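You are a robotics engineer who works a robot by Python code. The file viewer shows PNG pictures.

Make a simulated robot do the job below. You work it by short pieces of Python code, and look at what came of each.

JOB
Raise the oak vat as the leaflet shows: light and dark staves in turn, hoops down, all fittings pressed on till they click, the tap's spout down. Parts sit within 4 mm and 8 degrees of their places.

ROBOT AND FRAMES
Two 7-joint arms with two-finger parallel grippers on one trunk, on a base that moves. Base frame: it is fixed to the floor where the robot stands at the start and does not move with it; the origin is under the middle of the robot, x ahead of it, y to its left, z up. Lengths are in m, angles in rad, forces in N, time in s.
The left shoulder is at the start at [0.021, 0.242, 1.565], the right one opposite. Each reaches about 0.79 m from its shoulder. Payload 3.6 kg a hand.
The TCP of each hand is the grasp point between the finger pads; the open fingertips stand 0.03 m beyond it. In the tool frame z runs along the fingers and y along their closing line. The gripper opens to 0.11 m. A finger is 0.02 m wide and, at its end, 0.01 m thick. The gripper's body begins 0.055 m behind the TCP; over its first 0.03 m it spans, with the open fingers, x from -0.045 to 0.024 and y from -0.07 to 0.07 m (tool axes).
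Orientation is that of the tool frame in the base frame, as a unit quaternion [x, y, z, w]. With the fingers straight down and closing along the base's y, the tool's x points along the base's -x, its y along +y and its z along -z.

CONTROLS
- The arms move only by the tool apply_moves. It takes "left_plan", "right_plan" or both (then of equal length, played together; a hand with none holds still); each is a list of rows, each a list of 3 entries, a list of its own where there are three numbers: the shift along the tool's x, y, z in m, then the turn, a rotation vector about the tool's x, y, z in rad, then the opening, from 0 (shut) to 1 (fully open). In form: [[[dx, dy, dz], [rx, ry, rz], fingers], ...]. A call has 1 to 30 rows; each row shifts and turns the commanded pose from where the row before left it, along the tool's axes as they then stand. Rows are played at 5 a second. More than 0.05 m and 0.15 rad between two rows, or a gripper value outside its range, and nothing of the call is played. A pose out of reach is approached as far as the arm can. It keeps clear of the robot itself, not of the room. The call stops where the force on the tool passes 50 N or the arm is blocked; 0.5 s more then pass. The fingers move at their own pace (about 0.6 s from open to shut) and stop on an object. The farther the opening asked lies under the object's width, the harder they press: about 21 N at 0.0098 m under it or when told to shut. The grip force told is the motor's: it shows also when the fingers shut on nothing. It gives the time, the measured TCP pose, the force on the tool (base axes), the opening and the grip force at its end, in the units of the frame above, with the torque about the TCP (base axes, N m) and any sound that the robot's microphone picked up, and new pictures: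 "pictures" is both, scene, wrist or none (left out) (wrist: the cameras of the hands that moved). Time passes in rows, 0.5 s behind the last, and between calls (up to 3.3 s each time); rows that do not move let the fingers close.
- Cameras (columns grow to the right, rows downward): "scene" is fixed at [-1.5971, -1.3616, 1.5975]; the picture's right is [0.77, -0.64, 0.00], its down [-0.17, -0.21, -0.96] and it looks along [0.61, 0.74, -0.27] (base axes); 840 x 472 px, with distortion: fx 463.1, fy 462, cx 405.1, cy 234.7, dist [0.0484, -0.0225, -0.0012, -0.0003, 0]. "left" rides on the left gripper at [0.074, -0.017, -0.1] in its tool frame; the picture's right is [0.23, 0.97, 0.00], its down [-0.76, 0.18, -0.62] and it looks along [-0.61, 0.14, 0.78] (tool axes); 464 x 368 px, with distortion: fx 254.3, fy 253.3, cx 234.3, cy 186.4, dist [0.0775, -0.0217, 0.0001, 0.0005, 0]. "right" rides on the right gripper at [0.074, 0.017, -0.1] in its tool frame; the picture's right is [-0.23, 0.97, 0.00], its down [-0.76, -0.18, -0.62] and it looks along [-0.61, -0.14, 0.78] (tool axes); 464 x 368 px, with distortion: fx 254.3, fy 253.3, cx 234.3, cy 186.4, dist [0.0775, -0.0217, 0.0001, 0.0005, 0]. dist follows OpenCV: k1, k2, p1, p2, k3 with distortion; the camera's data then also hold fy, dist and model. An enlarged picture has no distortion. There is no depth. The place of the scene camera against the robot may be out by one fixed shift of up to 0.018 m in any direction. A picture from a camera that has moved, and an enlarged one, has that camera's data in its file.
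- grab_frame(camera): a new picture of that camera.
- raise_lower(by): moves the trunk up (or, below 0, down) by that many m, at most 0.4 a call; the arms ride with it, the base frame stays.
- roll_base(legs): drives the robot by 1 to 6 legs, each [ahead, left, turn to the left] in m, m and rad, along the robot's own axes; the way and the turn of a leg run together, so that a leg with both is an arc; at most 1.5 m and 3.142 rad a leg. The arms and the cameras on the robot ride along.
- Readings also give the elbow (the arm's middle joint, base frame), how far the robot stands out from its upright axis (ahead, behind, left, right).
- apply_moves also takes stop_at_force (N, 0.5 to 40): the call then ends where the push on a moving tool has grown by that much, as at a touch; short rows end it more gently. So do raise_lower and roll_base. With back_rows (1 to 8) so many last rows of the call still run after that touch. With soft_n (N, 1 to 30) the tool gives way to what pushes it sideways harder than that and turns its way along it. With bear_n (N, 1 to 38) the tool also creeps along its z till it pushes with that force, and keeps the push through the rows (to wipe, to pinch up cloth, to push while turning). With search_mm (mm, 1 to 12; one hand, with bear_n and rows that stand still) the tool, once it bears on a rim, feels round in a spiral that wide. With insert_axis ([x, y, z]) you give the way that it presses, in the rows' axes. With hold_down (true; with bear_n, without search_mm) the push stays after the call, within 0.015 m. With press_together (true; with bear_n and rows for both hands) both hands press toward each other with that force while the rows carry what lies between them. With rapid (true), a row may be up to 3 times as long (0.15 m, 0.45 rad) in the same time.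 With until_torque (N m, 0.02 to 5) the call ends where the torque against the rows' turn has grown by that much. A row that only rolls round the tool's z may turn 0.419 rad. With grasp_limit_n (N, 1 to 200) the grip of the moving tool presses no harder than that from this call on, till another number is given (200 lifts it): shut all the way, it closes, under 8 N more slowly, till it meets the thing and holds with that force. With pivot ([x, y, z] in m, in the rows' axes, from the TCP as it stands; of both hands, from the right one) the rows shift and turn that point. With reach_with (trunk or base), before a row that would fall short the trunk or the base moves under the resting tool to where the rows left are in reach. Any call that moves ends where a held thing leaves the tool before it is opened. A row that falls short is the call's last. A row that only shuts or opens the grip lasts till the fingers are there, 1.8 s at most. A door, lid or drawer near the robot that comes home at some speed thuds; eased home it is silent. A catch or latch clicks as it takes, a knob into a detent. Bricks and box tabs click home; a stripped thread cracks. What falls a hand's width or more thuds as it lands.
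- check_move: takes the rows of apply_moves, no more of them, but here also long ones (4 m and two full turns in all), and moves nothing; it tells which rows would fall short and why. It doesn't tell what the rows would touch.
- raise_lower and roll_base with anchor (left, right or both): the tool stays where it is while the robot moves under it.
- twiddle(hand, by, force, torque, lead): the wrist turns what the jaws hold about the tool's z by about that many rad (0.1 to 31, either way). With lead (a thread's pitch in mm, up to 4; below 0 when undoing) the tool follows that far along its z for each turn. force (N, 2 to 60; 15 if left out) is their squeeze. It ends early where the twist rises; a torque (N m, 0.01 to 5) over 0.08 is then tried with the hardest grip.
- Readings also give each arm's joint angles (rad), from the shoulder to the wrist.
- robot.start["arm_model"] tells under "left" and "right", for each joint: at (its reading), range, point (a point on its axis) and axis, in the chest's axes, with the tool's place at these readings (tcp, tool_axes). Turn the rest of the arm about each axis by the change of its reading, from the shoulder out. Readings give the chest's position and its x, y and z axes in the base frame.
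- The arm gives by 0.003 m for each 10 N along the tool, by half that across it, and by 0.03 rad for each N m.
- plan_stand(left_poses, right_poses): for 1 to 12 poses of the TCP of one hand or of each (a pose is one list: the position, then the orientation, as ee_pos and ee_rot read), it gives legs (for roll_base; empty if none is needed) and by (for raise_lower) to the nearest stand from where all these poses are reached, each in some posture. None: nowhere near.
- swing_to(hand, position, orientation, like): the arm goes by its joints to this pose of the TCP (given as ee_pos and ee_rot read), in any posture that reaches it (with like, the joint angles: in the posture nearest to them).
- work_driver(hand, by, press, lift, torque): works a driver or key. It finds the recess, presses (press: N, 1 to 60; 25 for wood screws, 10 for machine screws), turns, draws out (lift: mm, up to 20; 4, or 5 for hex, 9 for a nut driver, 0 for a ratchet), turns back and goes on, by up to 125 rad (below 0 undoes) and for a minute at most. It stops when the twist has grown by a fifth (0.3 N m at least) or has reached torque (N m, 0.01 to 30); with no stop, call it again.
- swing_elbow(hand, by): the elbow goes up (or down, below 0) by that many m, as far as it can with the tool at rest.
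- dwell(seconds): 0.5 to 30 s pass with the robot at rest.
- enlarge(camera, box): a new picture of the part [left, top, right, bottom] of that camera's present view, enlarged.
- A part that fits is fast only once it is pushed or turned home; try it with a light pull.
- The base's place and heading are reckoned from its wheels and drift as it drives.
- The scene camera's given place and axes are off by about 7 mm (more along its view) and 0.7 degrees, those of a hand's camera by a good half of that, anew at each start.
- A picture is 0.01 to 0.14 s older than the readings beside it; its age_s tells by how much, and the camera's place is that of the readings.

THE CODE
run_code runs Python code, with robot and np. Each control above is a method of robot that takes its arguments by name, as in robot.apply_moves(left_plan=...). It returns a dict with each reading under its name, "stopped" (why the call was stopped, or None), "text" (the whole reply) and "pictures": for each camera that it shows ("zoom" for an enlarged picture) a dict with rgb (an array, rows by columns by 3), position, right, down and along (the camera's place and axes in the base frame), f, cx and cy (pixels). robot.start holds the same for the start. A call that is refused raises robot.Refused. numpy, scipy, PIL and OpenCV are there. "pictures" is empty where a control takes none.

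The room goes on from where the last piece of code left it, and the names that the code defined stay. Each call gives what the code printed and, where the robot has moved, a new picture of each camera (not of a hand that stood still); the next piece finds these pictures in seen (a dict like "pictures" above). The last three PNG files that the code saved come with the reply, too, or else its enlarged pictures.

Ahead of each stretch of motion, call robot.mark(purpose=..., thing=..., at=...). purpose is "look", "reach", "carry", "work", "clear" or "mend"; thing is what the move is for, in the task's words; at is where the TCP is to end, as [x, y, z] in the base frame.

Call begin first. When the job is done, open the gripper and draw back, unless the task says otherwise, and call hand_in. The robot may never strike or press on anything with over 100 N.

Request:
begin()

```text
The code runs in /workdir/runs/start0.
clock: 0.0
left_ee_pos: [0.3477, 0.0094, 1.0572]
left_ee_rot: [0.0, 1.0, 0.0, 0.0]
left_ft_force: [0.6, -0.4, 0.1]
left_moment: [0.02, -0.01, -0.02]
left_gripper_width: 0.1097
left_gripper_force: 0.0
left_joint angles: [0.272, -0.101, -0.693, 1.307, 0.719, -1.925, 1.318]
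left_elbow: [0.1231, 0.1899, 1.2731]
right_ee_pos: [0.3543, -0.3167, 1.0872]
right_ee_rot: [0.0, 1.0, 0.001, 0.0]
right_ft_force: [-0.6, 0.3, 0.2]
right_moment: [0.01, 0.0, 0.0]
right_gripper_width: 0.1097
right_gripper_force: 0.1
right_joint angles: [0.101, -0.075, 0.314, 1.669, 2.285, 2.162, 2.065]
right_elbow: [0.078, -0.2262, 1.2608]
trunk travel left (down, up): [-0.678, 0.085]
robot x, y, heading: [0.0025, -0.0014, 0.002]
stands out: [0.412, 0.27, 0.301, 0.386]
chest position: [0.0009, -0.0003, 1.5651]
chest axes: [[1.0, 0.0, -0.0021], [0.0, 1.0, 0.0001], [0.0021, -0.0001, 1.0]]
at 0 s; pictures: scene, right, left
```

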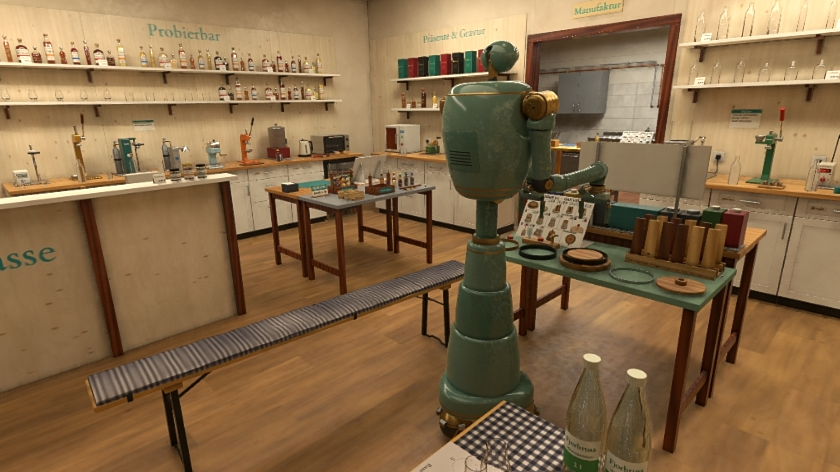

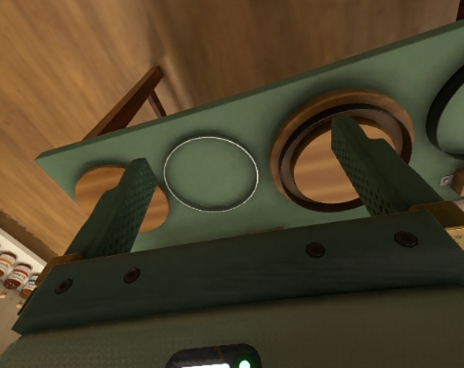

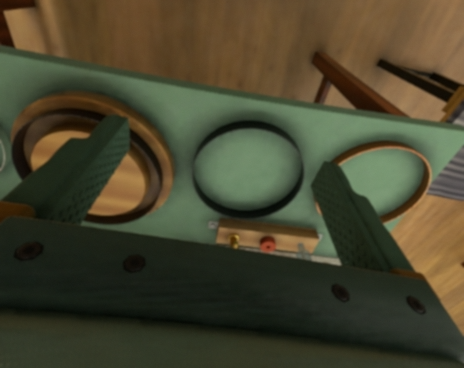

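```python
from PIL import Image
import json
print(robot.start.keys())
print(robot.start['arm_model'])
def save(p,name):
    Image.fromarray(np.asarray(p['rgb']).astype('uint8')).save(name)
r=robot.enlarge(camera='scene',box=[505,180,605,260]); save(r['pictures']['zoom'],'z1.png')
print({k:(v if k!='rgb' else v.shape) for k,v in r['pictures']['zoom'].items()})
r=robot.enlarge(camera='scene',box=[490,190,750,330]); save(r['pictures']['zoom'],'z2.png')
r=robot.enlarge(camera='scene',box=[615,200,745,305]); save(r['pictures']['zoom'],'z3.png')
```

```text
dict_keys(['stopped', 'text', 'clock', 'left_ee_pos', 'left_ee_rot', 'left_ft_force', 'left_moment', 'left_gripper_width', 'left_gripper_force', 'left_joint angles', 'left_elbow', 'right_ee_pos', 'right_ee_rot', 'right_ft_force', 'right_moment', 'right_gripper_width', 'right_gripper_force', 'right_joint angles', 'right_elbow', 'trunk travel left (down, up)', 'robot x, y, heading', 'stands out', 'chest position', 'chest axes', 'pictures', 'arm_model'])
{'left': {'at': [0.2721, -0.10123, -0.6929, 1.30795, 0.71838, -1.9244, 1.31703], 'range': [[-1.15192, 2.96706], [-0.40143, 2.56563], [-2.56563, 2.56563], [0.03491, 2.51327], [-2.86234, 2.86234], [-2.86234, 2.86234], [-3.00197, 3.00197]], 'point': [[0.0196, 0.1738, 0.0002], [0.0196, 0.2419, 0.0002], [0.0446, 0.2324, -0.0895], [0.1242, 0.1917, -0.2909], [0.197, 0.1347, -0.3189], [0.3475, 0.0094, -0.3167], [0.3476, 0.0094, -0.3717]], 'axis': [[0.0, -1.0, 0.0001], [0.9632, 0.0, 0.2689], [-0.2676, 0.1012, 0.9582], [-0.6362, -0.7654, -0.0968], [-0.7683, 0.64, -0.011], [-0.8392, -0.2173, 0.4986], [-0.0019, 0.0001, 1.0]], 'slides': [False, False, False, False, False, False, False], 'tcp': [0.3478, 0.0094, -0.5067], 'tool_axes': [[-1.0, 0.0, -0.0019], [0.0, 1.0, -0.0001], [0.0019, -0.0001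, -1.0]]}, 'right': {'at': [0.10071, -0.07592, 0.31346, 1.66941, 2.28429, 2.16281, 2.06385], 'range': [[-1.15192, 2.96706], [-0.40143, 2.56563], [-2.56563, 2.56563], [0.03491, 2.51327], [-2.86234, 2.86234], [-2.86234, 2.86234], [-3.00197, 3.00197]], 'point': [[0.0196, -0.1735, 0.0003], [0.0196, -0.2416, 0.0003], [0.029, -0.2345, -0.0926], [0.0786, -0.2269, -0.3071], [0.1703, -0.2545, -0.32], [0.3533, -0.3159, -0.2868], [0.3534, -0.3158, -0.3418]], 'axis': [[0.0, -1.0, 0.0001], [-0.9949, 0.0, -0.1007], [0.1004, 0.0757, -0.9921], [-0.2995, -0.9485, -0.1027], [0.9343, -0.3134, 0.1699], [0.7636, 0.4103, -0.4985], [0.002, 0.0005, -1.0]], 'slides': [False, False, False, False, False, False, False], 'tcp': [0.3537, -0.3158, -0.4768], 'tool_axes': [[-1.0, -0.0003, -0.002], [-0.0003, 1.0, 0.0005], [0.002, 0.0005, -1.0]]}}
{'position': array([-1.5971, -1.3616,  1.5975]), 'right': array([ 0.7701, -0.638 ,  0.    ]), 'down': array([-0.1724, -0.2081, -0.9628]), 'along': array([ 0.6143,  0.7414, -0.2702]), 'f': 2749.2, 'cx': -464.4, 'cy': 324.2, 'age_s': 0.034, 'rgb': (475, 840, 3)}
at 0 s; pictures: z1.png, z2.png, z3.png
```

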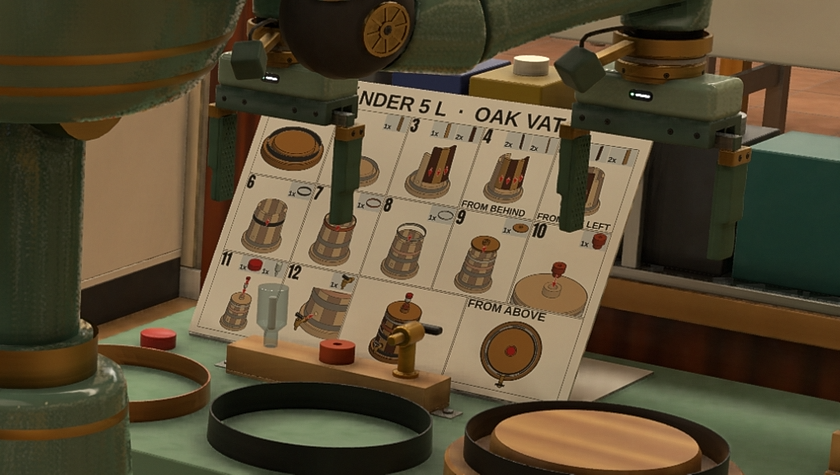

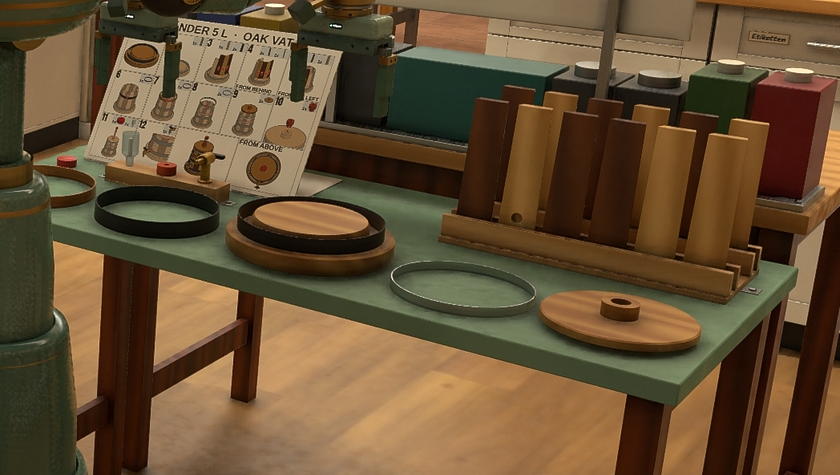

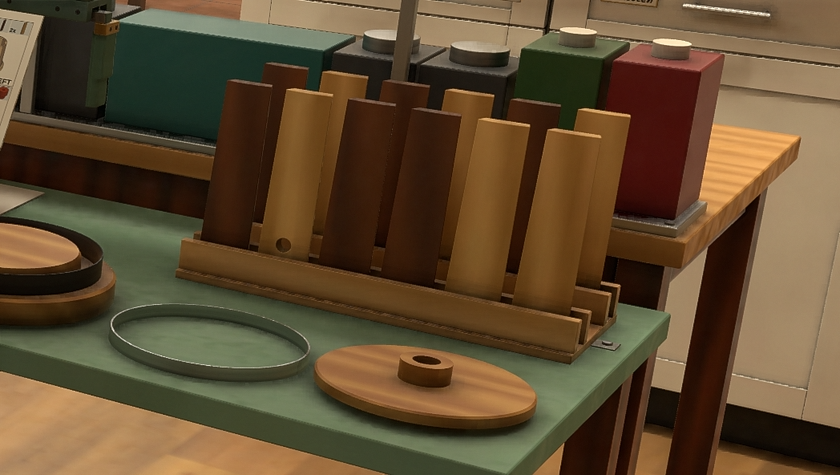

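```python
def zoom(cam,box,name,scale=1):
    r=robot.enlarge(camera=cam,box=box); p=r['pictures']['zoom']
    im=Image.fromarray(np.asarray(p['rgb']).astype('uint8'))
    if scale!=1: im=im.resize((int(im.width*scale),int(im.height*scale)),Image.LANCZOS)
    im.save(name); return p
p=zoom('scene',[515,190,597,252],'z1.png',2)
p=zoom('scene',[515,225,575,262],'z2.png',1.5)
print({k:(v if k!='rgb' else v.shape) for k,v in p.items()})
p=zoom('left',[200,190,340,280],'z3.png',2)
print({k:(v if k!='rgb' else v.shape) for k,v in p.items()})
```

```text
{'position': array([-1.5971, -1.3616,  1.5975]), 'right': array([ 0.7701, -0.638 ,  0.    ]), 'down': array([-0.1724, -0.2081, -0.9628]), 'along': array([ 0.6143,  0.7414, -0.2702]), 'f': 5936.4, 'cx': -1365.8, 'cy': 123.7, 'age_s': 0.034, 'rgb': (475, 840, 3)}
{'position': array([ 0.2732, -0.0084,  1.1577]), 'right': array([-2.269e-01,  9.739e-01, -5.000e-04]), 'down': array([0.7609, 0.1776, 0.6241]), 'along': array([ 0.6079,  0.1413, -0.7814]), 'f': 851.6, 'cx': 114.5, 'cy': 25.1, 'age_s': 0.033, 'rgb': (374, 464, 3)}
at 0 s; pictures: z1.png, z2.png, z3.png
```

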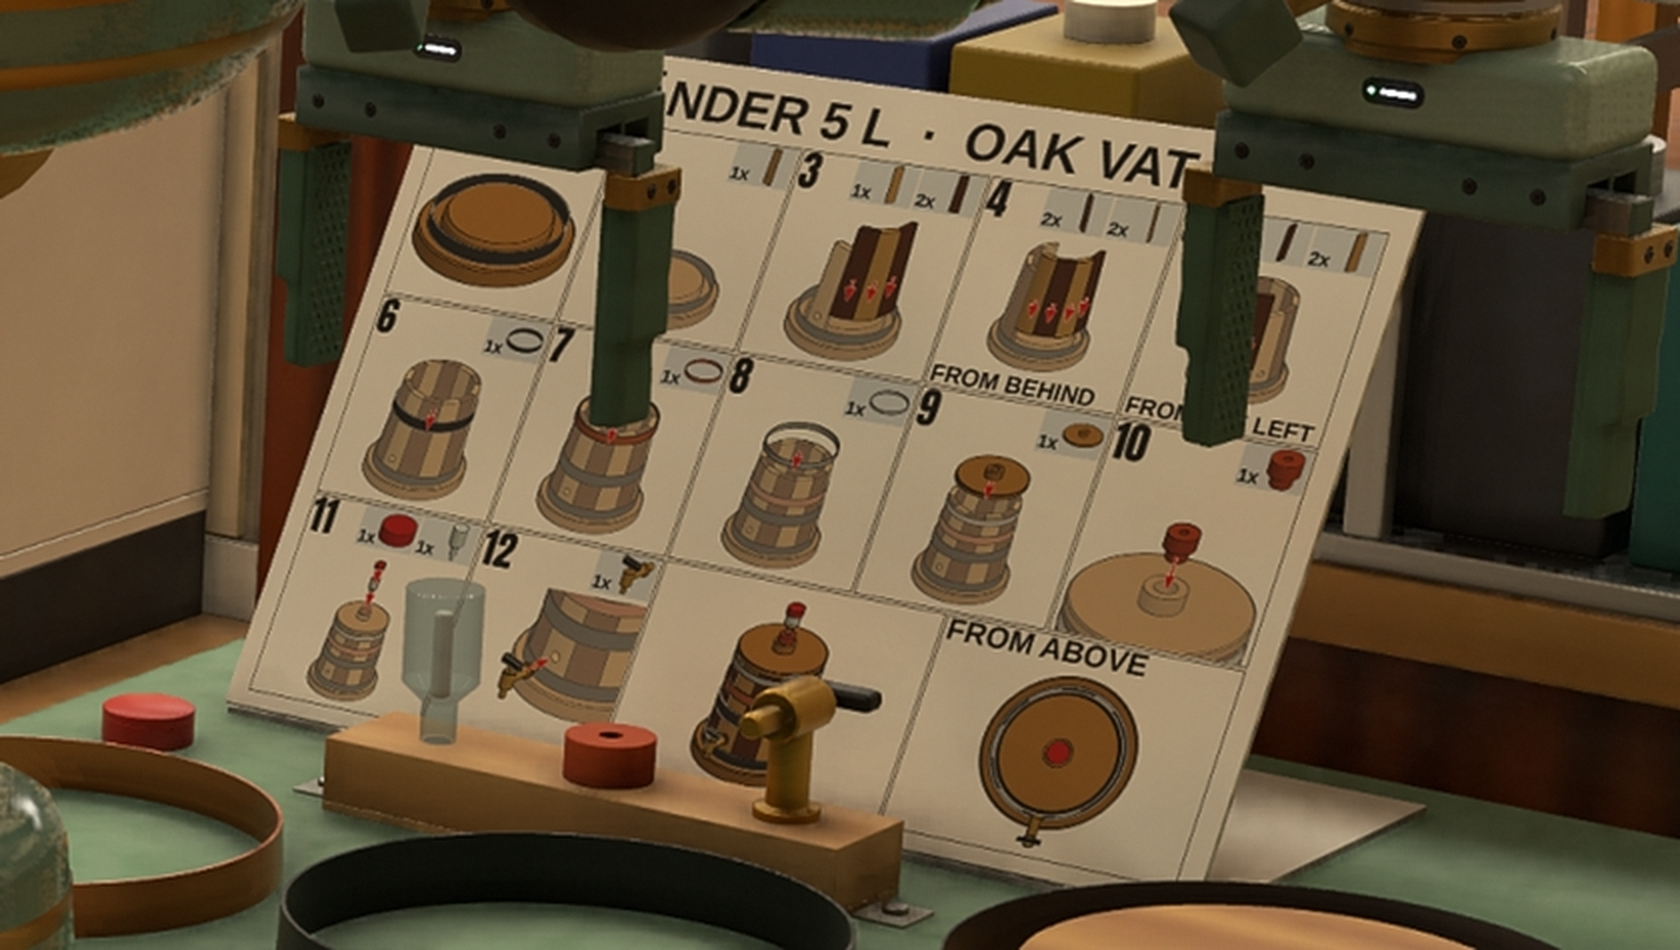

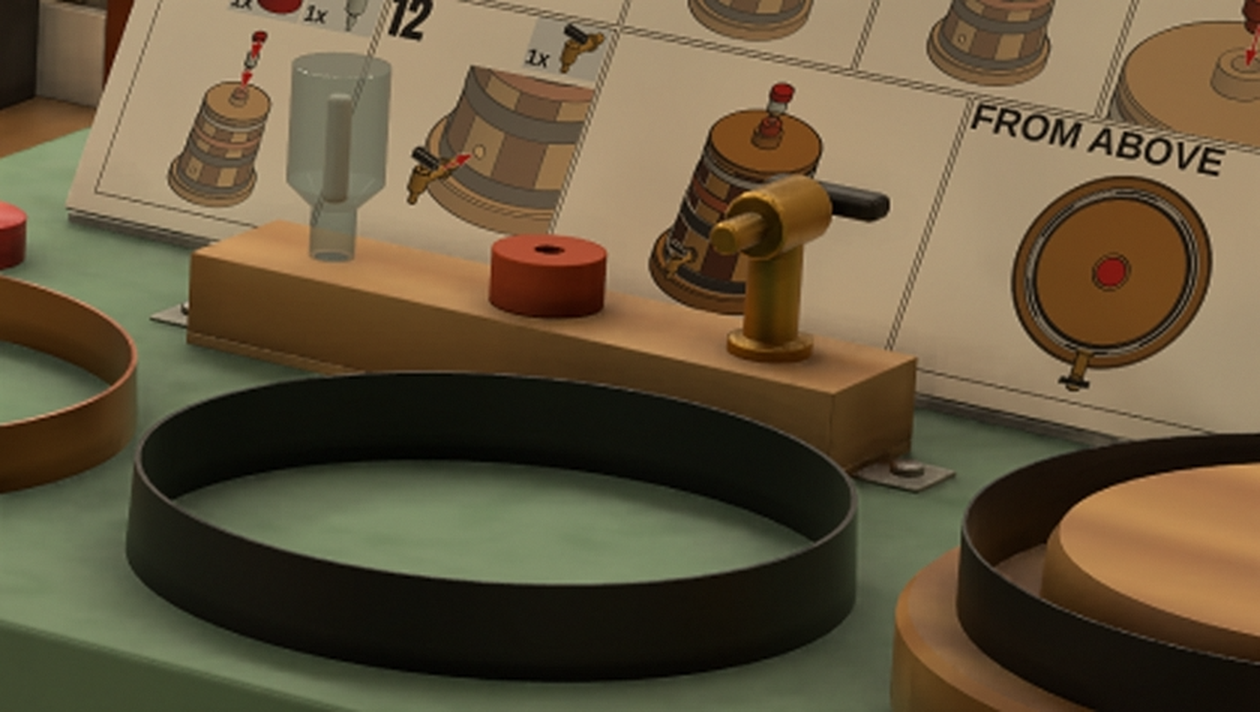

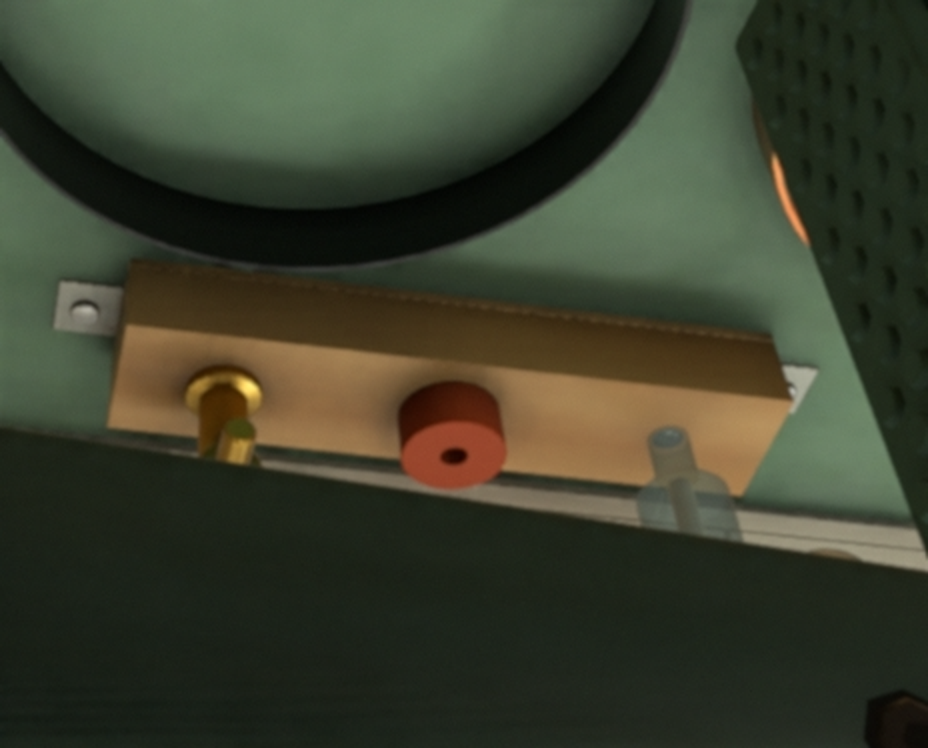

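```python
import cv2
from scipy.spatial.transform import Rotation as R
from scipy.optimize import least_squares
np.set_printoptions(precision=4,suppress=True,linewidth=160)
def camK(p):
    f=p['f']; fy=p.get('fy',f)
    K=np.array([[f,0,p['cx']],[0,fy,p['cy']],[0,0,1.]])
    d=np.array(p.get('dist',[0,0,0,0,0]),float)
    Rm=np.array([p['right'],p['down'],p['along']],float)
    u,s,vt=np.linalg.svd(Rm); Rm=u@vt
    return K,d,Rm,np.array(p['position'],float)
def proj(p,X):
    K,d,Rm,c=camK(p); X=np.atleast_2d(np.array(X,float))
    Y=(X-c)@Rm.T
    uv,_=cv2.projectPoints(Y,np.zeros(3),np.zeros(3),K,d)
    return uv.reshape(-1,2)
def ray(p,uv):
    K,d,Rm,c=camK(p)
    n=cv2.undistortPoints(np.array(uv,float).reshape(-1,1,2),K,d).reshape(-1,2)
    v=np.c_[n,np.ones(len(n))]@Rm
    return c,v/np.linalg.norm(v,axis=1,keepdims=True)
def onz(p,uv,z):
    c,v=ray(p,uv); return c+v*((z-c[2])/v[:,2])[:,None]
def tri(obs):
    A=np.zeros((3,3));b=np.zeros(3);L=[]
    for p,uv in obs:
        c,v=ray(p,uv);v=v[0];M=np.eye(3)-np.outer(v,v);A+=M;b+=M@c;L.append((M,c))
    X=np.linalg.solve(A,b)
    return X,[float(np.linalg.norm(M@(X-c))) for M,c in L]
S0=robot.start['pictures']
for k,p in S0.items(): print(k,{a:(b if a!='rgb' else b.shape) for a,b in p.items()})
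pr_base=zoom('right',[255,70,425,235],'z1.png',2)
pl_base=zoom('left',[0,75,190,235],'z2.png',2)
ps_base=zoom('scene',[550,235,620,280],'z3.png',1.5)
```

```text
scene {'position': array([-1.5971, -1.3616,  1.5975]), 'right': array([ 0.7701, -0.638 ,  0.    ]), 'down': array([-0.1724, -0.2081, -0.9628]), 'along': array([ 0.6143,  0.7414, -0.2702]), 'f': 463.1, 'cx': 405.1, 'cy': 234.7, 'fy': 462.0, 'dist': array([ 0.0484, -0.0225, -0.0012, -0.0003,  0.    ]), 'model': 'radial', 'age_s': 0.034, 'rgb': (472, 840, 3)}
right {'position': array([ 0.2814, -0.2984,  1.1867]), 'right': array([0.2281, 0.9736, 0.0007]), 'down': array([ 0.7612, -0.1787,  0.6234]), 'along': array([ 0.6071, -0.1417, -0.7819]), 'f': 254.3, 'cx': 234.3, 'cy': 186.4, 'fy': 253.3, 'dist': array([ 0.0775, -0.0217,  0.0001,  0.0005,  0.    ]), 'model': 'radial', 'age_s': 0.041, 'rgb': (368, 464, 3)}
left {'position': array([ 0.2732, -0.0084,  1.1577]), 'right': array([-0.2269,  0.9739, -0.0005]), 'down': array([0.7609, 0.1776, 0.6241]), 'along': array([ 0.6079,  0.1413, -0.7814]), 'f': 254.3, 'cx': 234.3, 'cy': 186.4, 'fy': 253.3, 'dist': array([ 0.0775, -0.0217,  0.0001,  0.0005,  0.    ]), 'model': 'radial', 'age_s': 0.033, 'rgb': (368, 464, 3)}
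at 0 s; pictures: z1.png, z2.png, z3.png
```

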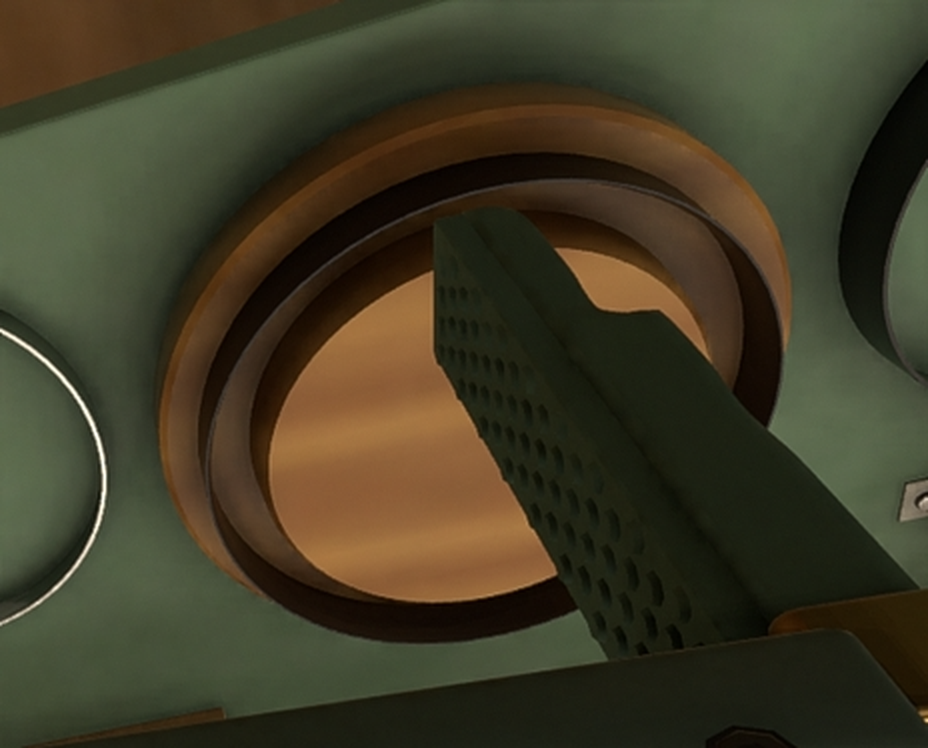

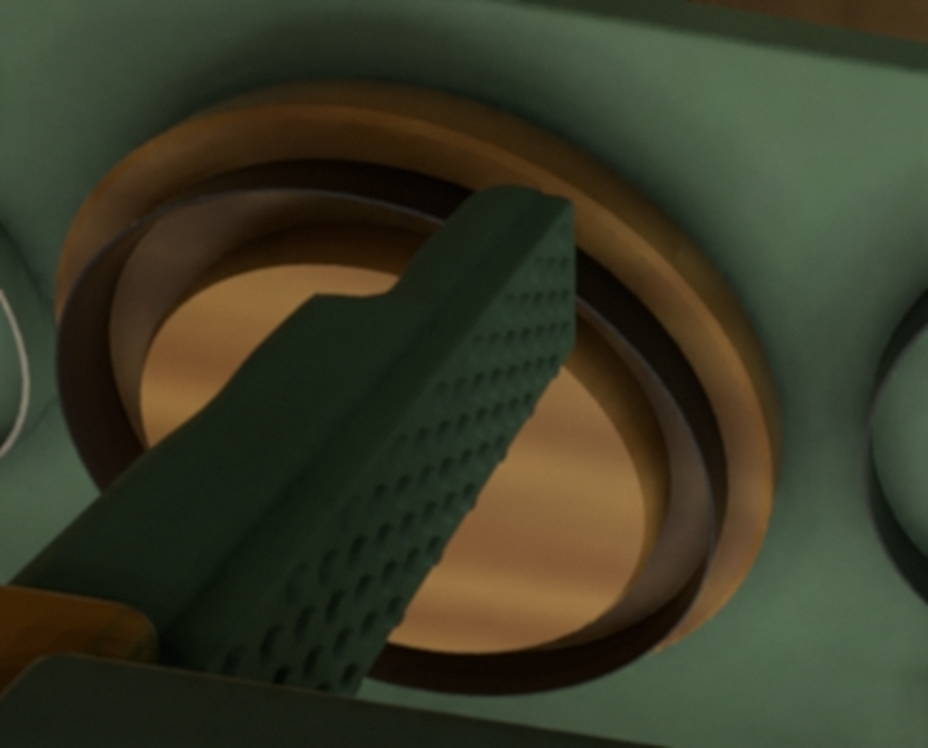

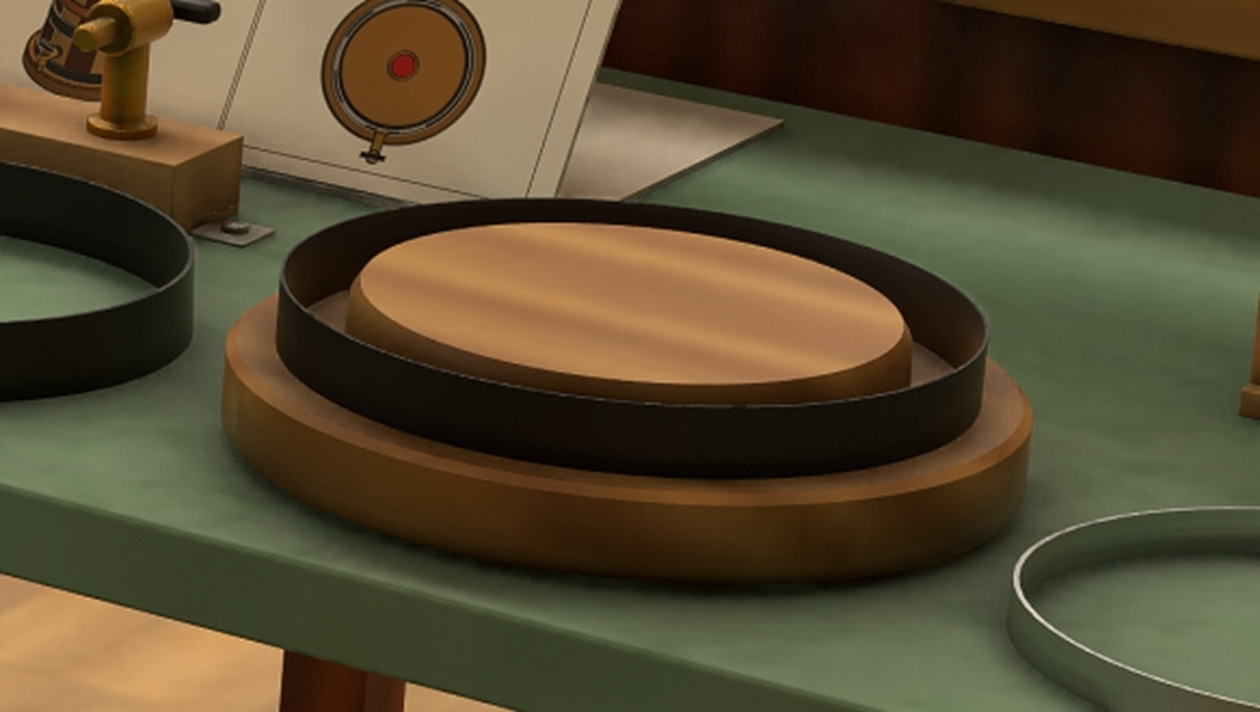

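```python
def unscale(pts,s): return (np.array(pts,float)+0.5)/s-0.5
def fitcirc(obs,x0,fix={}):
    names=['x','y','z','r']; free=[i for i,n in enumerate(names) if n not in fix]
    def full(v):
        q=np.array(x0,float)
        for n in fix: q[names.index(n)]=fix[n]
        q[free]=v; return q
    def res(v):
        q=full(v); out=[]
        for p,pts in obs:
            P=onz(p,pts,q[2]); out+=list(np.hypot(P[:,0]-q[0],P[:,1]-q[1])-q[3])
        return np.array(out)
    s=least_squares(res,np.array(x0,float)[free]); return full(s.x),float(np.std(s.fun))
dR=unscale([(270,460),(285,385),(330,325),(400,282),(433,271),(560,248),(620,256),(680,295),(705,345),(300,550),(350,588),(430,602),(500,594),(550,576)],2)
dL=unscale([(141,400),(155,340),(200,295),(260,270),(320,264),(395,273),(570,365),(615,425),(642,490),(643,540),(620,600),(560,640),(480,652),(400,643),(146,440)],2)
dS=unscale([(360,277),(420,237),(560,222),(700,240),(830,277),(905,325),(860,367),(750,383),(600,374),(450,337)],1.5)
print(fitcirc([(pr_base,dR),(pl_base,dL)],[.45,-.15,.85,.08]))
hR=unscale([(208,470),(230,380),(300,285),(400,220),(480,190),(560,179),(640,188),(720,222),(765,275),(785,350),(770,425),(240,570),(330,630),(420,642),(500,634),(570,612)],2)
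hL=unscale([(57,350),(80,275),(140,220),(220,194),(300,190),(400,205),(600,318),(670,395),(710,480),(712,550),(680,625),(600,677),(490,695),(380,682),(100,490)],2)
hS=unscale([(279,283),(330,228),(450,202),(560,198),(700,208),(850,243),(950,285),(988,332),(930,380),(750,406),(560,395),(400,361),(310,322)],1.5)
q,e=fitcirc([(pr_base,hR),(pl_base,hL)],[.45,-.15,.85,.08]);print(q,e)
print(fitcirc([(ps_base,hS)],q,{'z':q[2]}),fitcirc([(ps_base,hS)],q,{'r':q[3]}))
print(fitcirc([(ps_base,dS)],q,{'z':q[2]}))
```

```text
(array([ 0.5689, -0.1756,  0.8222,  0.0823]), 0.0016674633627461548)
[ 0.568  -0.1754  0.8242  0.1056] 0.0015599645282432255
(array([ 0.6573, -0.1469,  0.8242,  0.1156]), 0.003768656915203677) (array([ 0.4608, -0.2527,  0.8916,  0.1056]), 0.003440255396619107)
(array([ 0.6551, -0.149 ,  0.8242,  0.0861]), 0.0017899967250498503)
at 0 s; pictures: none, as the robot has not moved
```

```python
from scipy.ndimage import map_coordinates, gaussian_filter
from PIL import ImageDraw
def circ(q,n=180,a0=0,a1=2*np.pi):
    a=np.linspace(a0,a1,n,endpoint=False); return np.c_[q[0]+q[3]*np.cos(a),q[1]+q[3]*np.sin(a),np.full(n,q[2])]
def overlay(p,curves,name,scale=2,pts=None,crop=None,gain=1.0):
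    a=np.clip(np.asarray(p['rgb']).astype(float)*gain,0,255).astype('uint8')
    im=Image.fromarray(a); im=im.resize((int(im.width*scale),int(im.height*scale)),Image.BICUBIC); d=ImageDraw.Draw(im)
    cols=['red','cyan','yellow','magenta','lime','white','orange']
    for i,C in enumerate(curves):
        C=np.atleast_2d(C); K,dd,Rm,c=camK(p); ok=((C-c)@Rm[2])>0.01
        if not ok.any(): continue
        uv=(proj(p,C[ok])+0.5)*scale-0.5
        for u,v in uv: d.ellipse([u-1,v-1,u+1,v+1],fill=cols[i%7])
    if pts is not None:
        for u,v in (np.array(pts)+0.5)*scale-0.5: d.line([u-4,v,u+4,v],fill='white'); d.line([u,v-4,u,v+4],fill='white')
    if crop: im=im.crop([int(c*scale) for c in crop])
    im.save(name); return im
def snap(p,pts,w=4,mode='grad',sig=0.8,center=None):
    # move hand-picked points to the best edge (or ridge) along the local ellipse normal
    pts=np.array(pts,float); img=np.asarray(p['rgb']).astype(float)
    img=np.stack([gaussian_filter(img[...,k],sig) for k in range(3)],-1)
    (cx,cy),(A,B),ang=cv2.fitEllipse(pts.astype('float32')); t=np.radians(ang); Rr=np.array([[np.cos(t),np.sin(t)],[-np.sin(t),np.cos(t)]])
    out=[]
    for q in pts:
        l=Rr@(q-[cx,cy]); n=Rr.T@np.array([l[0]/A**2,l[1]/B**2]); n/=np.linalg.norm(n); tt=np.array([-n[1],n[0]])
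        s=np.arange(-w,w+.01,0.1); prof=0
        for o in (-2,-1,0,1,2):
            P=q+o*tt+s[:,None]*n
            prof=prof+np.stack([map_coordinates(img[...,k],[P[:,1],P[:,0]],order=3,mode='nearest') for k in range(3)],-1)
        g=np.linalg.norm(np.gradient(prof,axis=0),axis=1) if mode=='grad' else prof.sum(1)
        out.append(q+s[np.argmax(g)]*n)
    return np.array(out)
dR2=snap(pr_base,dR,3);dL2=snap(pl_base,dL,3);dS2=snap(ps_base,dS,3)
qd,e=fitcirc([(pr_base,dR2),(pl_base,dL2)],[.45,-.15,.85,.08]);print(qd,e)
for z in (0.81,0.82,0.83,0.84):
    print(z,fitcirc([(pr_base,dR2)],qd,{'z':z}),fitcirc([(pl_base,dL2)],qd,{'z':z}),fitcirc([(ps_base,dS2)],qd,{'z':z}))
overlay(pr_base,[circ(qd),circ(q)],'z1.png',2,dR2,gain=1.5)
ps_st1=zoom('scene',[625,208,690,275],'z2.png',1.8)
ps_st2=zoom('scene',[670,212,735,282],'z3.png',1.8)
```

```text
[ 0.5683 -0.1757  0.8234  0.0818] 0.001411402889803887
0.81 (array([ 0.5776, -0.172 ,  0.81  ,  0.0836]), 0.00034601685738899394) (array([ 0.5817, -0.1827,  0.81  ,  0.0863]), 0.0004679641043509721) (array([ 0.698 , -0.127 ,  0.81  ,  0.0886]), 0.002416415518012147)
0.82 (array([ 0.5697, -0.1753,  0.82  ,  0.0813]), 0.00033683138201359676) (array([ 0.5728, -0.1777,  0.82  ,  0.0838]), 0.0004545052575180199) (array([ 0.6689, -0.1427,  0.82  ,  0.0875]), 0.0023857308765135414)
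0.83 (array([ 0.5619, -0.1787,  0.83  ,  0.0791]), 0.00032764590663825075) (array([ 0.5639, -0.1726,  0.83  ,  0.0813]), 0.00044104641068604713) (array([ 0.6397, -0.1584,  0.83  ,  0.0864]), 0.002355046235014788)
0.84 (array([ 0.554 , -0.182 ,  0.84  ,  0.0769]), 0.0003184604312630895) (array([ 0.5551, -0.1676,  0.84  ,  0.0789]), 0.00042758756385389283) (array([ 0.6106, -0.174 ,  0.84  ,  0.0853]), 0.002324361593516733)
at 0 s; pictures: z1.png, z2.png, z3.png
```

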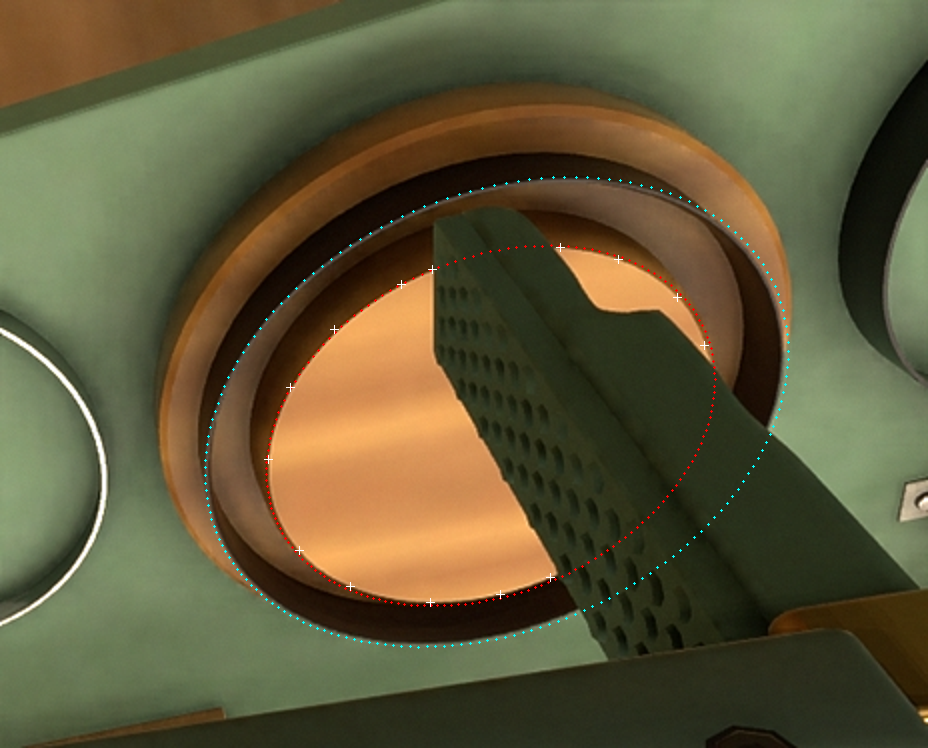

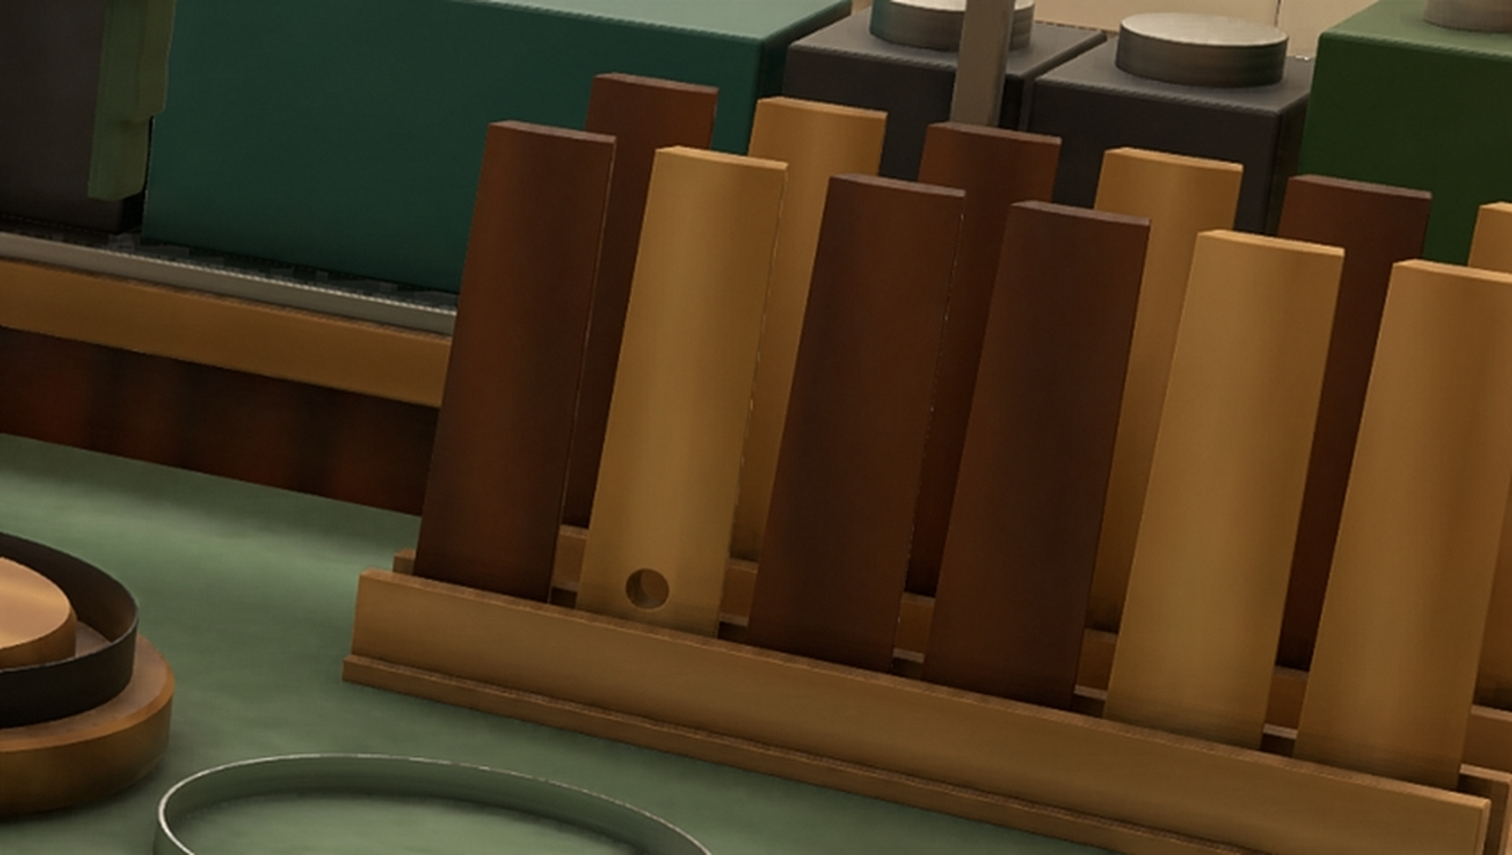

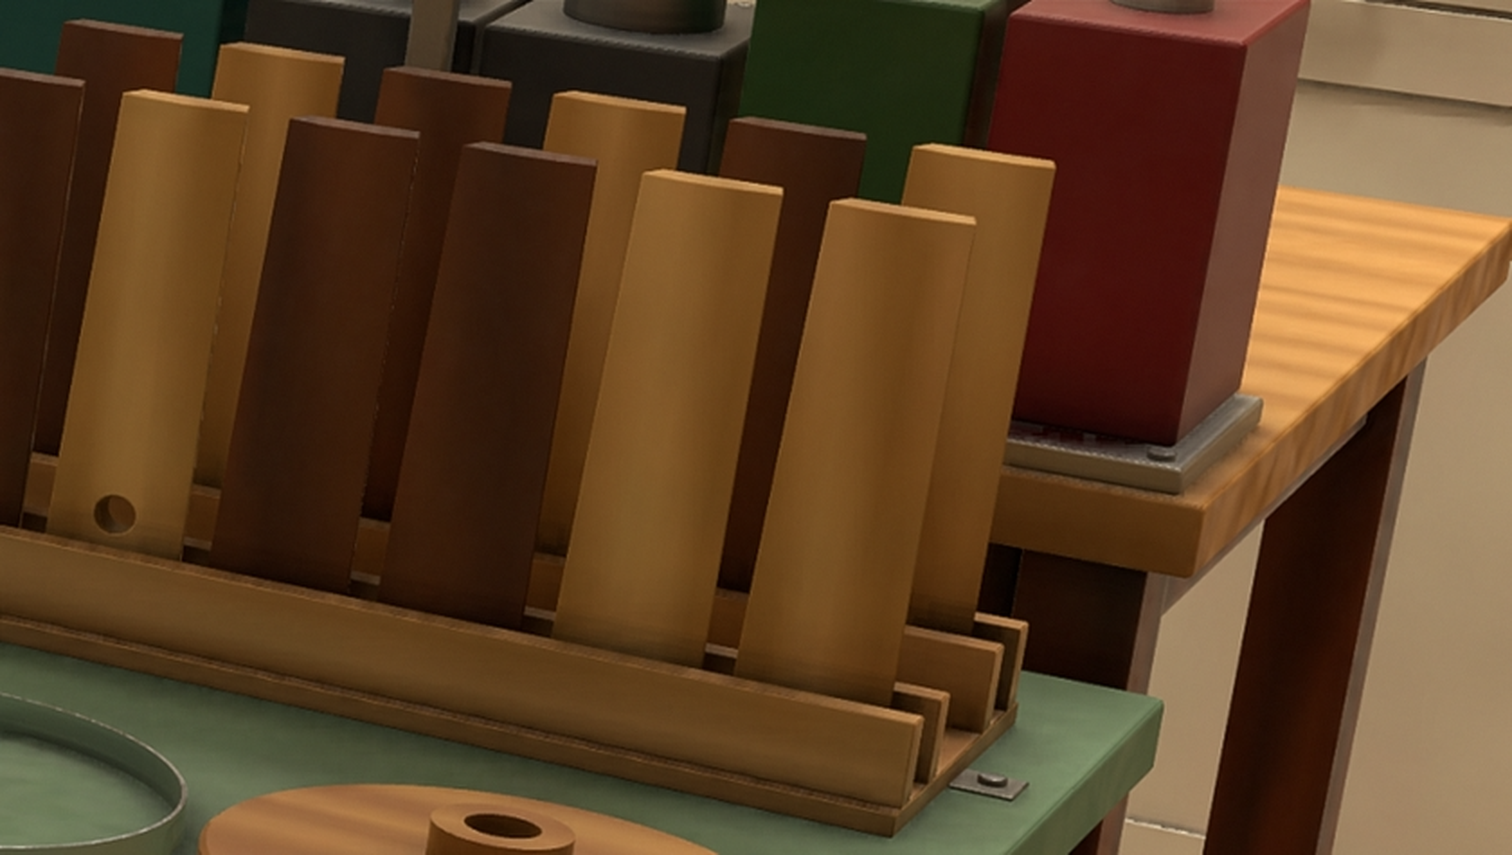

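```python
pr_hoop=zoom('right',[150,120,275,225],'z1.png',2)
pr_lid=zoom('right',[25,125,185,255],'z2.png',2)
pl_hoops=zoom('left',[180,100,450,270],'z3.png',2.5)
```

```text
at 0 s; pictures: z1.png, z2.png, z3.png
```

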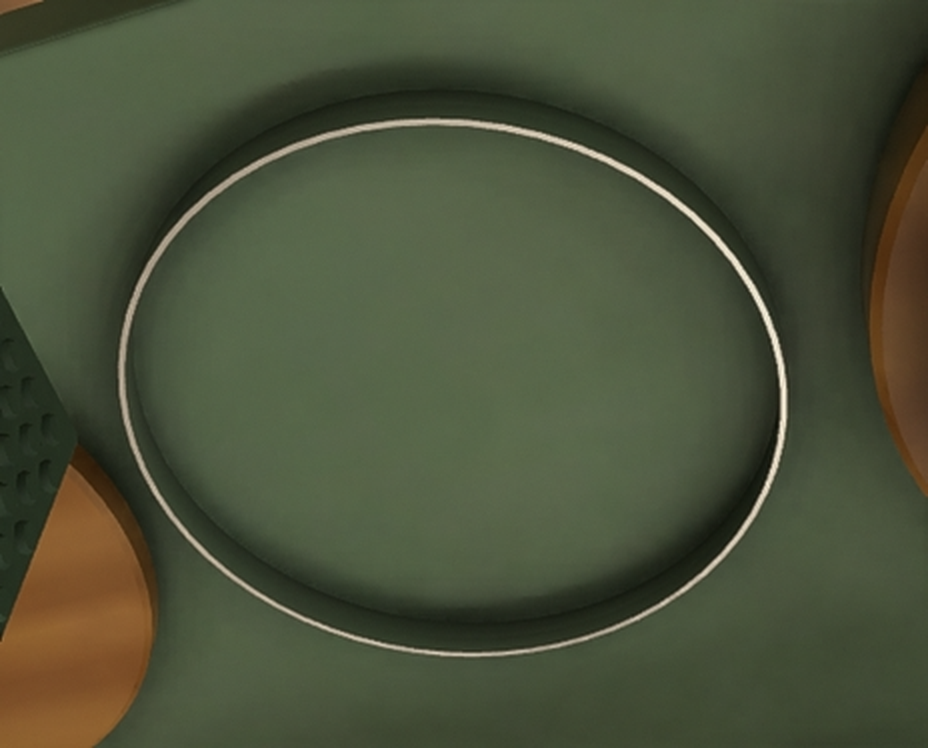

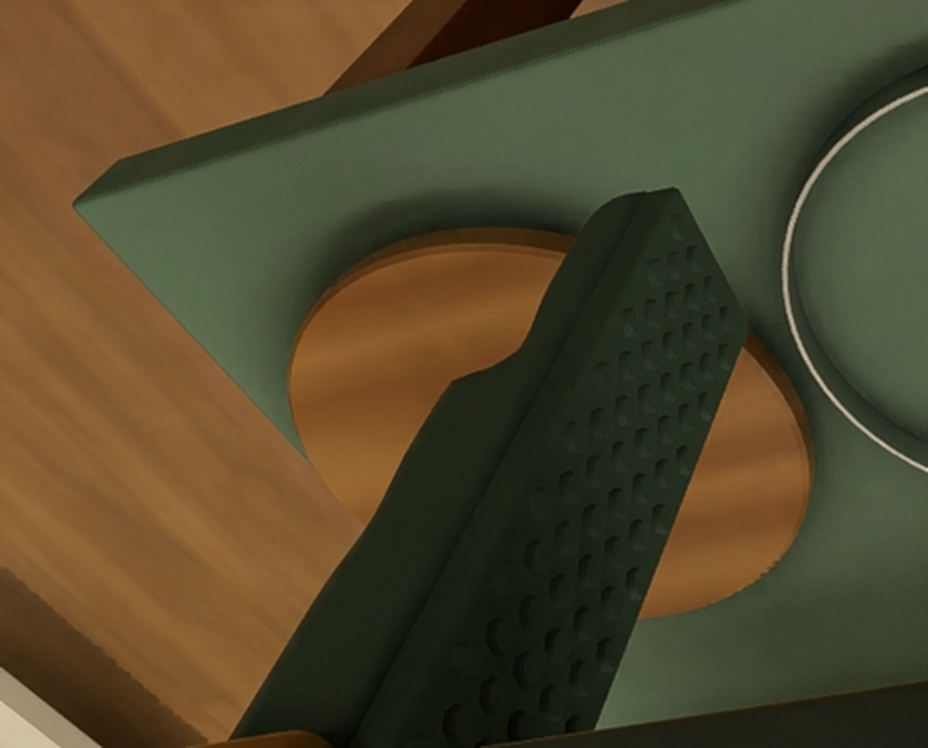

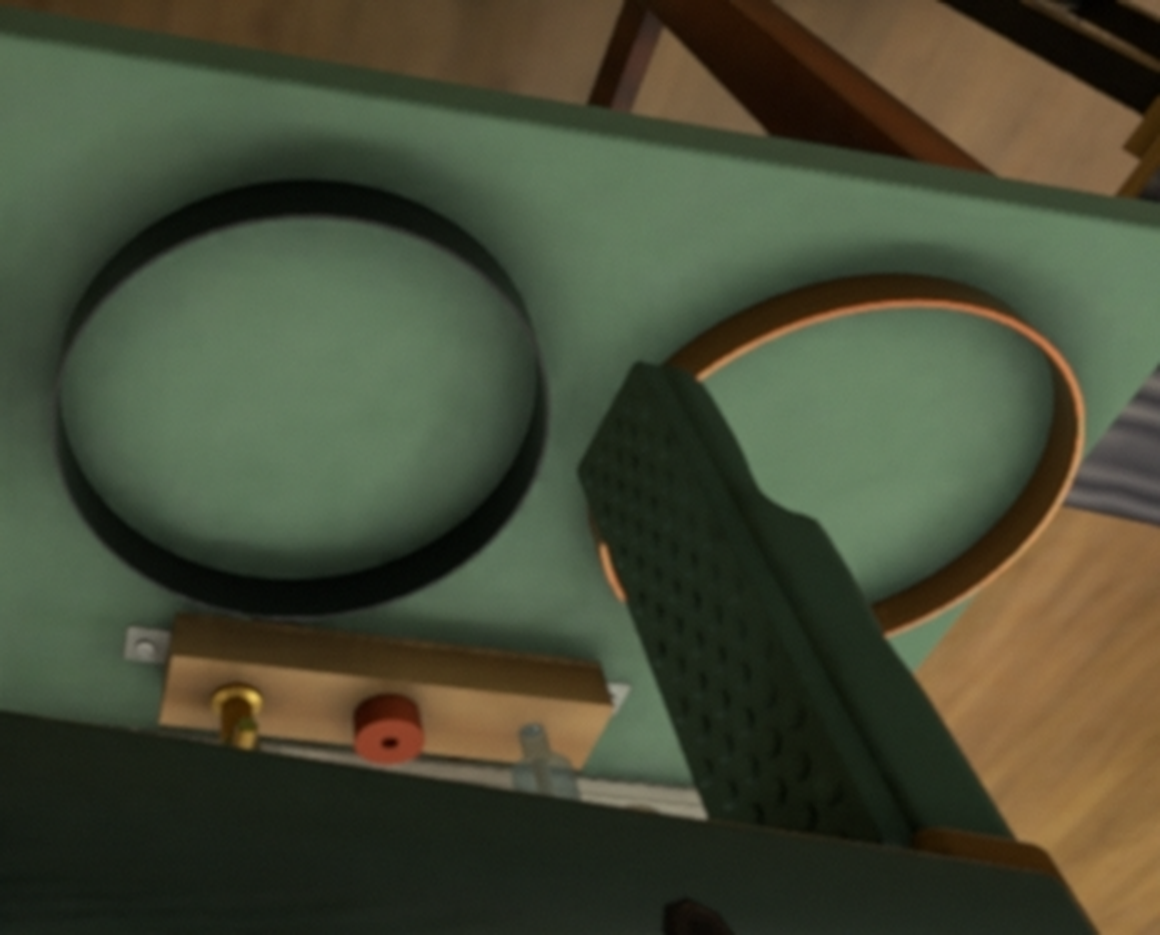

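```python
ps_hands=zoom('scene',[515,175,625,235],'z1.png',1.8)
ps_tab=zoom('scene',[420,200,760,460],'z2.png',1.8)
ps_lid=zoom('scene',[600,255,740,315],'z3.png',1.8)
```

```text
at 0 s; pictures: z1.png, z2.png, z3.png
```

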